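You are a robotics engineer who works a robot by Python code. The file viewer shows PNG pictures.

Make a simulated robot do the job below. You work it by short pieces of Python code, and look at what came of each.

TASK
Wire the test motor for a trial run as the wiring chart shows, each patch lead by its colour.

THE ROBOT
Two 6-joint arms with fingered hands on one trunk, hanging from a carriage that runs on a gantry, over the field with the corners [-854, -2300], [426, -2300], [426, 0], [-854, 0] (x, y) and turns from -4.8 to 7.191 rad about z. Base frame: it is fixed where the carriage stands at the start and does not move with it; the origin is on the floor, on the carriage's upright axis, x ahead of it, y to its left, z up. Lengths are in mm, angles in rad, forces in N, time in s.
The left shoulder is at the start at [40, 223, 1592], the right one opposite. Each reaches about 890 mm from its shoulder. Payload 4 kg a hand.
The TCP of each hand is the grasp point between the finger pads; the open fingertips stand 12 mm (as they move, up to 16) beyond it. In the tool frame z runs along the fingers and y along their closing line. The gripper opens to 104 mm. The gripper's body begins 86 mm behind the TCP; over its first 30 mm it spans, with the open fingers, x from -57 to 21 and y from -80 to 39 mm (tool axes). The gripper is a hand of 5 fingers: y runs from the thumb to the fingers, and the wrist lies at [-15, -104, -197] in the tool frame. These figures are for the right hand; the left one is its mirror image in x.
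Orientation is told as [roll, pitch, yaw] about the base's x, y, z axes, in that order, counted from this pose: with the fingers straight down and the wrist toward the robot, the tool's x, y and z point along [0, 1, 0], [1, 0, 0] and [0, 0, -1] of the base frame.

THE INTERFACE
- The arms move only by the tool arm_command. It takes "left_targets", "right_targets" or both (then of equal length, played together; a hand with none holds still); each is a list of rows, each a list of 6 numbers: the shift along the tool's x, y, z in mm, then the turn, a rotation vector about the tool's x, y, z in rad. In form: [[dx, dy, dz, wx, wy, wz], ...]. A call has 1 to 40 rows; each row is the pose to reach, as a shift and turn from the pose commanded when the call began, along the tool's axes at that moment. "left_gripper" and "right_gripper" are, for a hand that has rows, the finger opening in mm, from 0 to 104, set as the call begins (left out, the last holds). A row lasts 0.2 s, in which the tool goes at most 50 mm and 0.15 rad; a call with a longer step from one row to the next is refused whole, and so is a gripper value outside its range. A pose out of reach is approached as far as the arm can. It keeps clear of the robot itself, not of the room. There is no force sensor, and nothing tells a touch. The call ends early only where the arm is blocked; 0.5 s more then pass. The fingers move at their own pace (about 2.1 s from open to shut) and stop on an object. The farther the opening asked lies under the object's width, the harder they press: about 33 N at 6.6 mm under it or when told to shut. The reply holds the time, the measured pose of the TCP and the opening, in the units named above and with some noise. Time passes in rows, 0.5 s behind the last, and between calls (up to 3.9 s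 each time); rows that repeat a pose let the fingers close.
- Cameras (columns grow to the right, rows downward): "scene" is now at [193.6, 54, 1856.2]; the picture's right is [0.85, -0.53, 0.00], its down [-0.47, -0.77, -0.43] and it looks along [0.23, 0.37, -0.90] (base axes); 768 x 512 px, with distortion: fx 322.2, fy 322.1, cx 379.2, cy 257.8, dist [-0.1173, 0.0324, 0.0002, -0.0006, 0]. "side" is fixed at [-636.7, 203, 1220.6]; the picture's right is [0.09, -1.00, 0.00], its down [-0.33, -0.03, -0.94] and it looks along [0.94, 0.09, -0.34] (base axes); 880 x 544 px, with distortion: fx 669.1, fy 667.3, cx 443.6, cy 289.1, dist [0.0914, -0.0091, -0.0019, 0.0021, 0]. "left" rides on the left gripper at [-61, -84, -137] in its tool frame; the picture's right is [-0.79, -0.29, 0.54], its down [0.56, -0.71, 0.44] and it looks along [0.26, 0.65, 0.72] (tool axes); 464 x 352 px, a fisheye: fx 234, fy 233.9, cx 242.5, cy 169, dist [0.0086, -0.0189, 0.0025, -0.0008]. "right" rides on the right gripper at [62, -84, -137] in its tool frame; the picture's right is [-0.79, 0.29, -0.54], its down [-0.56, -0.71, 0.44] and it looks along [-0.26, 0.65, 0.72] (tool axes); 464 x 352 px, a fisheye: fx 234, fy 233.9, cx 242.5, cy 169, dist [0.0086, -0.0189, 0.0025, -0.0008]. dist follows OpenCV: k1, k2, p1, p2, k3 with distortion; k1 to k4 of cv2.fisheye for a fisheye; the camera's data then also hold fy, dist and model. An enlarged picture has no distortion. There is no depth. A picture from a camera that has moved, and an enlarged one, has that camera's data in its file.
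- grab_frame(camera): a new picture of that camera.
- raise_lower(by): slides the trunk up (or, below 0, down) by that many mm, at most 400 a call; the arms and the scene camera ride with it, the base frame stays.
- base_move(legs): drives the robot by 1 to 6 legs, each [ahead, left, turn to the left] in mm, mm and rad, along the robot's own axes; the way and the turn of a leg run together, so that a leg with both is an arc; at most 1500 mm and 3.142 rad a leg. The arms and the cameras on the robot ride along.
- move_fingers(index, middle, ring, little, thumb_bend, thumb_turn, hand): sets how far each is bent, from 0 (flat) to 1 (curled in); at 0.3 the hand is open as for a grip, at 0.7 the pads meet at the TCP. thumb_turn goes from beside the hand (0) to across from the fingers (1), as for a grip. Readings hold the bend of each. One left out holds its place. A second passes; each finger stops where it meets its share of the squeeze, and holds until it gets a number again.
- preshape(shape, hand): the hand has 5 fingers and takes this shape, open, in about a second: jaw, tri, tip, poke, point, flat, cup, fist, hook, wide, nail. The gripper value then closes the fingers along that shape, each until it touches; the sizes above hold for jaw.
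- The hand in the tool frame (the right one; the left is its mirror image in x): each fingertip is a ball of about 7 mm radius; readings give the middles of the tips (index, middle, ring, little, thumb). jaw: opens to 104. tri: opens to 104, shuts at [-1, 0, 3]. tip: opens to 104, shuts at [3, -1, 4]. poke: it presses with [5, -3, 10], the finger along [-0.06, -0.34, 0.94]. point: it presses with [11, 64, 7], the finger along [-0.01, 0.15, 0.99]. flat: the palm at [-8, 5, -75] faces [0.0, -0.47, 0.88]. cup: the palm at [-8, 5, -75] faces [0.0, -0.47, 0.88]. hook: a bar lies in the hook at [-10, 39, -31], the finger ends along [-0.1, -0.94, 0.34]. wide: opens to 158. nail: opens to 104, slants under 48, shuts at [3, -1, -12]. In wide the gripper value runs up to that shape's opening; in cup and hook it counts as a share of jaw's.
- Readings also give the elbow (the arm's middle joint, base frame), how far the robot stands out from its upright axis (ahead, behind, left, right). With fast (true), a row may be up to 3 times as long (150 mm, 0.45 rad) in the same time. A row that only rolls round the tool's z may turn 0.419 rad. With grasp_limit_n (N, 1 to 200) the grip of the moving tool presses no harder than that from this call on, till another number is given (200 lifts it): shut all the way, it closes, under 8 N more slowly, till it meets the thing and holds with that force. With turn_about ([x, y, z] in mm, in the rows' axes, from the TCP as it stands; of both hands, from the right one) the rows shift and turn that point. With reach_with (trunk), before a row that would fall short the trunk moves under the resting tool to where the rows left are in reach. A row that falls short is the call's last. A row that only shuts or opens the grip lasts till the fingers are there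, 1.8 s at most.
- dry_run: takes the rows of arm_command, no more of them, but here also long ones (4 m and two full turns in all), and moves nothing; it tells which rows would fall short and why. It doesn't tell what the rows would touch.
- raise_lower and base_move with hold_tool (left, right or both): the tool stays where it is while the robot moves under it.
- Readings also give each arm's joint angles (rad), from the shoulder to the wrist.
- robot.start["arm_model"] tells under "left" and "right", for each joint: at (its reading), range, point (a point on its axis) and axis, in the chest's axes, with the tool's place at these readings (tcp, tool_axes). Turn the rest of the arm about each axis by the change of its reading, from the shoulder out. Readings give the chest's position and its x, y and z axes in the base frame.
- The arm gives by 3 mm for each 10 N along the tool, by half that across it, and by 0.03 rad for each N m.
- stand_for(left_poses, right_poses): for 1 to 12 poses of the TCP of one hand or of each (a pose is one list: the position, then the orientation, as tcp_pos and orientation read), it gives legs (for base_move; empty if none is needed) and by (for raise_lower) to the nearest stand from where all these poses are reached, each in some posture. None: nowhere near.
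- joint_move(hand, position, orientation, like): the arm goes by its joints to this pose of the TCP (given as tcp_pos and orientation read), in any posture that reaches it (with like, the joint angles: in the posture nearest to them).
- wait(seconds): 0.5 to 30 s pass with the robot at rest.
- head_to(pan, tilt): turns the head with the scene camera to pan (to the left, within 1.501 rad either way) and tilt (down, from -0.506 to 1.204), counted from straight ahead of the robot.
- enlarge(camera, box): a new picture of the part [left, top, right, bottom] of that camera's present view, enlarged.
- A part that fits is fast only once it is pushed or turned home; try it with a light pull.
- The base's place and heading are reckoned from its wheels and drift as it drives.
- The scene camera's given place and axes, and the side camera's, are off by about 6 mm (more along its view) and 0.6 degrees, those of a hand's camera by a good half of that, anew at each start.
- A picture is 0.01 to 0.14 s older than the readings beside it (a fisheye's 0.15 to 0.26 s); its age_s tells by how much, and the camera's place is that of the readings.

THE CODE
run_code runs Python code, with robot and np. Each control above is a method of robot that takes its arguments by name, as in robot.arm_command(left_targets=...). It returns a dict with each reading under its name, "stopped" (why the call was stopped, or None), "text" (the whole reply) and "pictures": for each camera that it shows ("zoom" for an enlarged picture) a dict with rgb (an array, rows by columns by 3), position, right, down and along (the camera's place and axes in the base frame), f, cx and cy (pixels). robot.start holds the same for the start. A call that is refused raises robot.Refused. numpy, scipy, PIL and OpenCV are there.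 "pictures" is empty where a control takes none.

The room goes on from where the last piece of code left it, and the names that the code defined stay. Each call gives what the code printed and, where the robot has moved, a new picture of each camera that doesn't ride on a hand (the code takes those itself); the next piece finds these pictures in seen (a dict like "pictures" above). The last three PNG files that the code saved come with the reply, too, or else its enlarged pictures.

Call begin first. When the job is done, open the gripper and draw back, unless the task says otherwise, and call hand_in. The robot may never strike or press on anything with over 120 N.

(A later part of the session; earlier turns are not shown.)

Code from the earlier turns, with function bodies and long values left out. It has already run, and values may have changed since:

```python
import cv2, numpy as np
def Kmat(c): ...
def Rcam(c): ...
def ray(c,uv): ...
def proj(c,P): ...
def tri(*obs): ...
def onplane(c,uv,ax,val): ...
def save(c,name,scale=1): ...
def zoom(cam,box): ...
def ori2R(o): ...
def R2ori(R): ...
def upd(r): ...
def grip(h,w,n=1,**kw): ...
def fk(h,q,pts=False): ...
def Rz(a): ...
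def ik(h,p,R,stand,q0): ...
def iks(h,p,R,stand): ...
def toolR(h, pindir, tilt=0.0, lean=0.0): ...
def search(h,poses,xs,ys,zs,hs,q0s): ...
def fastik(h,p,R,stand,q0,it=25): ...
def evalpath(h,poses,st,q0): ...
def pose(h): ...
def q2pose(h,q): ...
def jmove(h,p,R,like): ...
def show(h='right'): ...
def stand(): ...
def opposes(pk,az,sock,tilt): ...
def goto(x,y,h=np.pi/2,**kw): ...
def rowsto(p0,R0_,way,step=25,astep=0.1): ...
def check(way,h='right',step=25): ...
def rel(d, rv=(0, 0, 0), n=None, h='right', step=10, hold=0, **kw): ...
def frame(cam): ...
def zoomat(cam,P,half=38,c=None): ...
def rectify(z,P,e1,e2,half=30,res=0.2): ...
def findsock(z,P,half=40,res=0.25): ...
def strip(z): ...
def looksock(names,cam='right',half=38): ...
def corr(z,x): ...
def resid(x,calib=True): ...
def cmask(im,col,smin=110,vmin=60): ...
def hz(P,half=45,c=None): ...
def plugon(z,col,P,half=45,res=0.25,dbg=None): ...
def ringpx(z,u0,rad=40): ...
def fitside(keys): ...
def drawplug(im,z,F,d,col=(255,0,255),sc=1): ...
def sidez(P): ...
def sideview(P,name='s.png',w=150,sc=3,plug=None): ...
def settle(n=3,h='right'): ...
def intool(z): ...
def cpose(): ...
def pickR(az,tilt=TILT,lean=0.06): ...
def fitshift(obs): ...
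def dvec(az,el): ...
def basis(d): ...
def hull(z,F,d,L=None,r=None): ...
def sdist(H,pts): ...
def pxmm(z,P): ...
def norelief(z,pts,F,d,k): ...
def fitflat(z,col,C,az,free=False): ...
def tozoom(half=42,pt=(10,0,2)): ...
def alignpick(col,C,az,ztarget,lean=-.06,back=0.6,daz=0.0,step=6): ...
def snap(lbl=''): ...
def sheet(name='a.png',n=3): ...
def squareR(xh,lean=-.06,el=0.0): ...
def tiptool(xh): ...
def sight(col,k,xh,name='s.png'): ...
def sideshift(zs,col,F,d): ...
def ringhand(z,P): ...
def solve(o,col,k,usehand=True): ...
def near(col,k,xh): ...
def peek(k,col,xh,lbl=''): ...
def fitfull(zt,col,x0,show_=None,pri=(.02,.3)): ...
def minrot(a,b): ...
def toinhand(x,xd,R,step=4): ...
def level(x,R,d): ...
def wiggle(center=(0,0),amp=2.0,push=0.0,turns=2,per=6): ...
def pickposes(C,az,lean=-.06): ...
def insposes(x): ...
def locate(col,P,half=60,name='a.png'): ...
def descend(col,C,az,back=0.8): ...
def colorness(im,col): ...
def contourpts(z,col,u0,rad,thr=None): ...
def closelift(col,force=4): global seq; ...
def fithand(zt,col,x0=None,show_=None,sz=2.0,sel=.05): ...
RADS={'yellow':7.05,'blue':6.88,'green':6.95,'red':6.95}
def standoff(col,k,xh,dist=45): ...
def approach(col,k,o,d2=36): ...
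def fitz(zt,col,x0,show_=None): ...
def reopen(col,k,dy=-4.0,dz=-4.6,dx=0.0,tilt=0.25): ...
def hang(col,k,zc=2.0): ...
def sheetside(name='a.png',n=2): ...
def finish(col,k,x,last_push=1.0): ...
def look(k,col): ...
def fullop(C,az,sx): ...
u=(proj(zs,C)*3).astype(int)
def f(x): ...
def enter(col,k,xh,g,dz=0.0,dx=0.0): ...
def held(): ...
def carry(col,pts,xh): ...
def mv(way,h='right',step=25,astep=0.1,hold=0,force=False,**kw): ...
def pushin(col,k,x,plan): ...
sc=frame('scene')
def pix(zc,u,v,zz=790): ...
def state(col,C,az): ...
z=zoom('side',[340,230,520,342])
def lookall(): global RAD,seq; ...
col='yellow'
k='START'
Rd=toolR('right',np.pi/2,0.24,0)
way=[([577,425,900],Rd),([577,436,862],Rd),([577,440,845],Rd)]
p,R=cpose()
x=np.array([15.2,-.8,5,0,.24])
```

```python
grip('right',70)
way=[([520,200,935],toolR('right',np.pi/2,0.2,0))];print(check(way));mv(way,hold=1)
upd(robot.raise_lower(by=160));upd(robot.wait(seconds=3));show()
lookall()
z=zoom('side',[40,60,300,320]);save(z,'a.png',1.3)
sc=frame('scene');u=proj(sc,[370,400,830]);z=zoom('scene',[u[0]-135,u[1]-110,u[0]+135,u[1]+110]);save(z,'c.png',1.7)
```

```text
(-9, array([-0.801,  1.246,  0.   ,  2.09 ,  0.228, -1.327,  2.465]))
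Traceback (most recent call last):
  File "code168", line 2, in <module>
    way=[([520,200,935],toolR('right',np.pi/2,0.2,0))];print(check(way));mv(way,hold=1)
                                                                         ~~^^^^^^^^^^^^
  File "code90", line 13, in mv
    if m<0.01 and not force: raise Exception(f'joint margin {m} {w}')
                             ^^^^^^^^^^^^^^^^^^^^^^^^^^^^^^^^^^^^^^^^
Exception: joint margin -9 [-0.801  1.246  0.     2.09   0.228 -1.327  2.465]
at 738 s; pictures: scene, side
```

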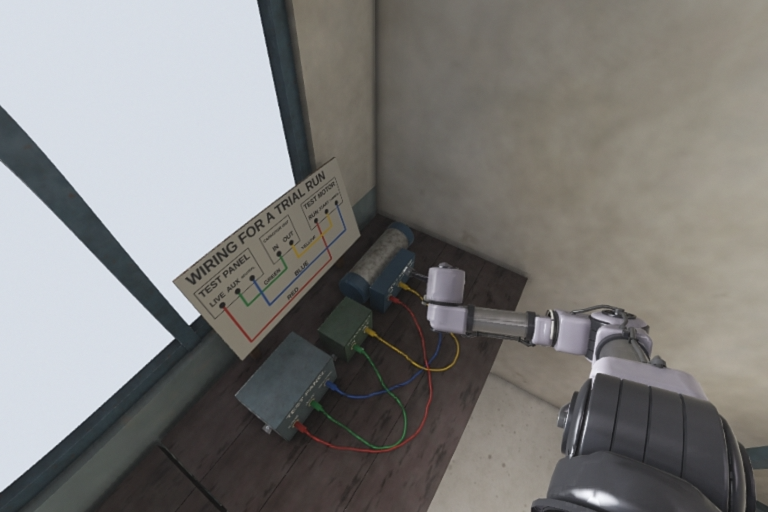

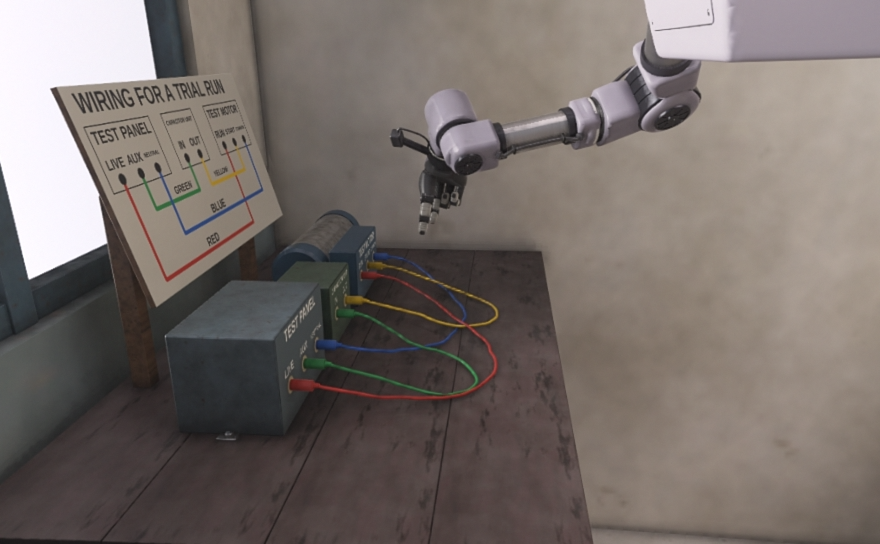

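```python
upd(robot.raise_lower(by=160));r=goto(-60,-140);print(r['stopped']);upd(robot.wait(seconds=3));show()
lookall()
z=zoom('side',[40,60,300,320]);save(z,'a.png',1.3)
sc=frame('scene');u=proj(sc,[370,400,830]);z=zoom('scene',[u[0]-120,u[1]-100,u[0]+120,u[1]+100]);save(z,'c.png',1.7)
```

```text
None
right [518.2, 207.6, 1087.9] [0.2, -0.001, 0.0] w 71.2 q [-0.421, 0.913, 0.0, 1.955, 0.145, -1.464, 2.032] st [ -58.7   -139.    1517.9      1.563] t 745.3
LIVE red gap 0.08 dz 0.04 tilt 0.021 338
AUX green gap 0.26 dz 0.15 tilt 0.023 297
NEU blue gap 0.30 dz 0.25 tilt 0.017 283
IN green gap 0.21 dz 0.01 tilt 0.016 234
OUT yellow gap -0.22 dz -0.00 tilt 0.016 204
RUN red gap -0.09 dz -0.03 tilt 0.011 169
START yellow gap -0.19 dz -0.03 tilt 0.021 152
COM blue gap 0.44 dz 0.15 tilt 0.020 174
at 745 s; pictures: scene, side, b.png, a.png, c.png
```

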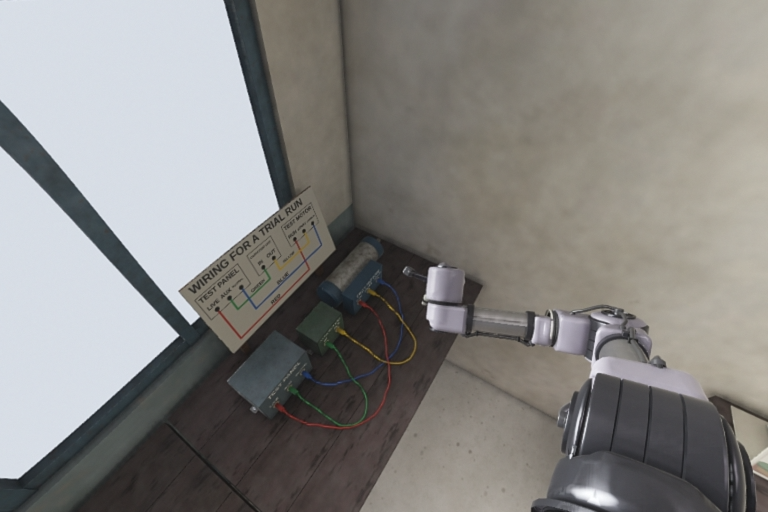

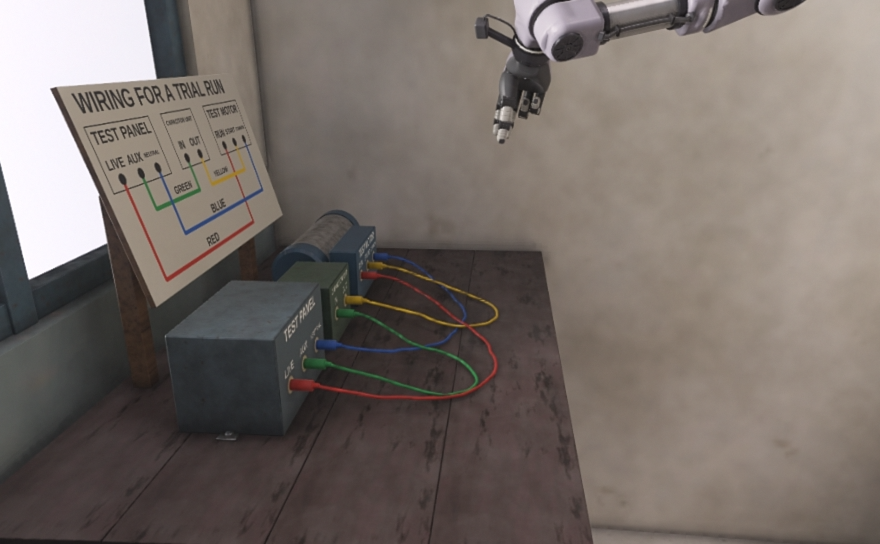

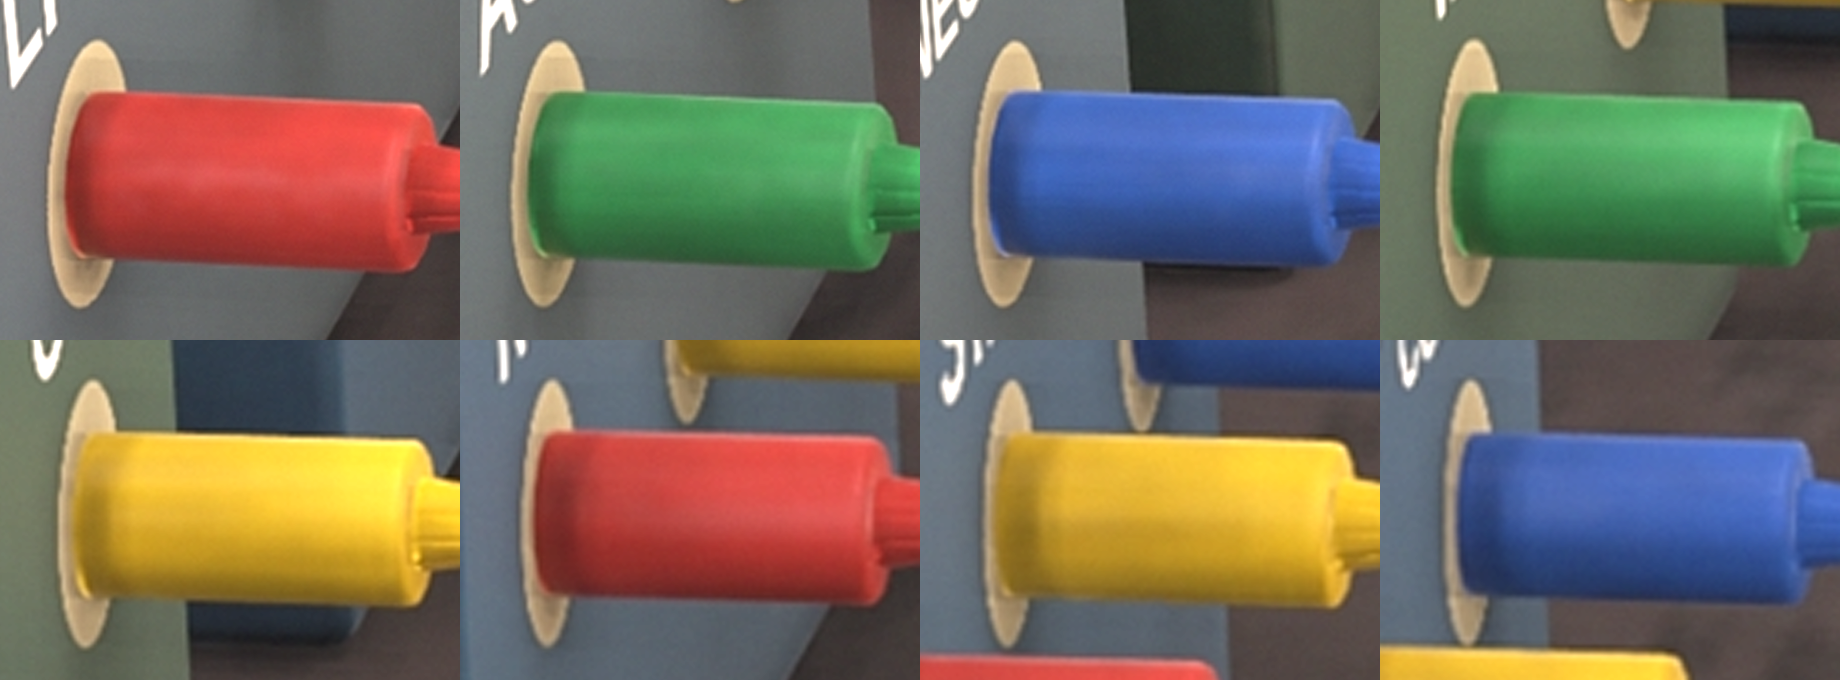

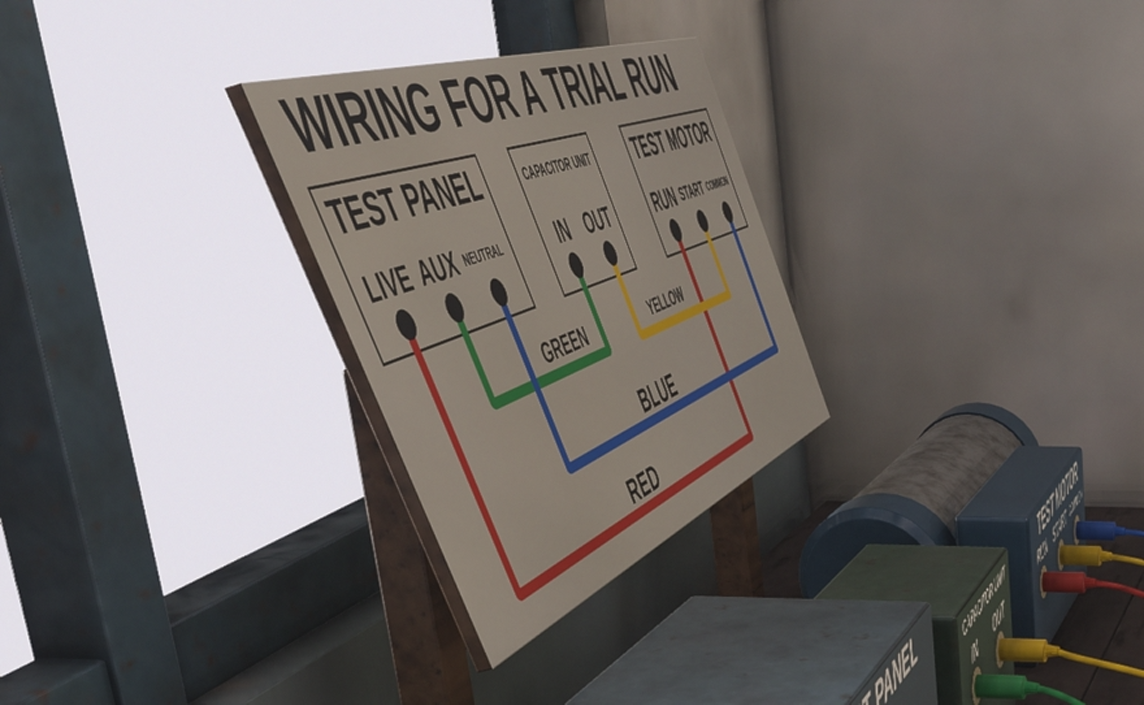

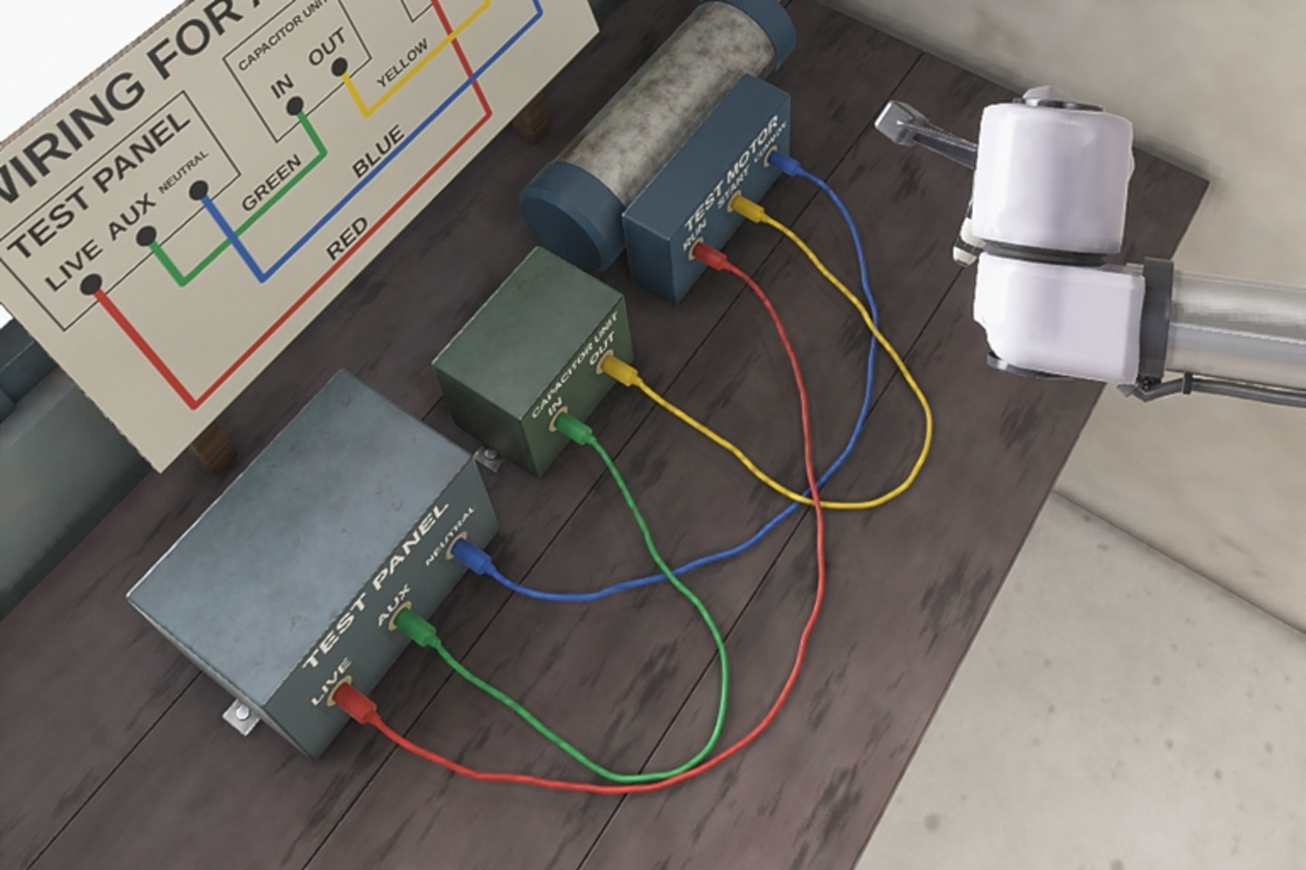

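Request:
hand_in()

```text
Handed in.
```

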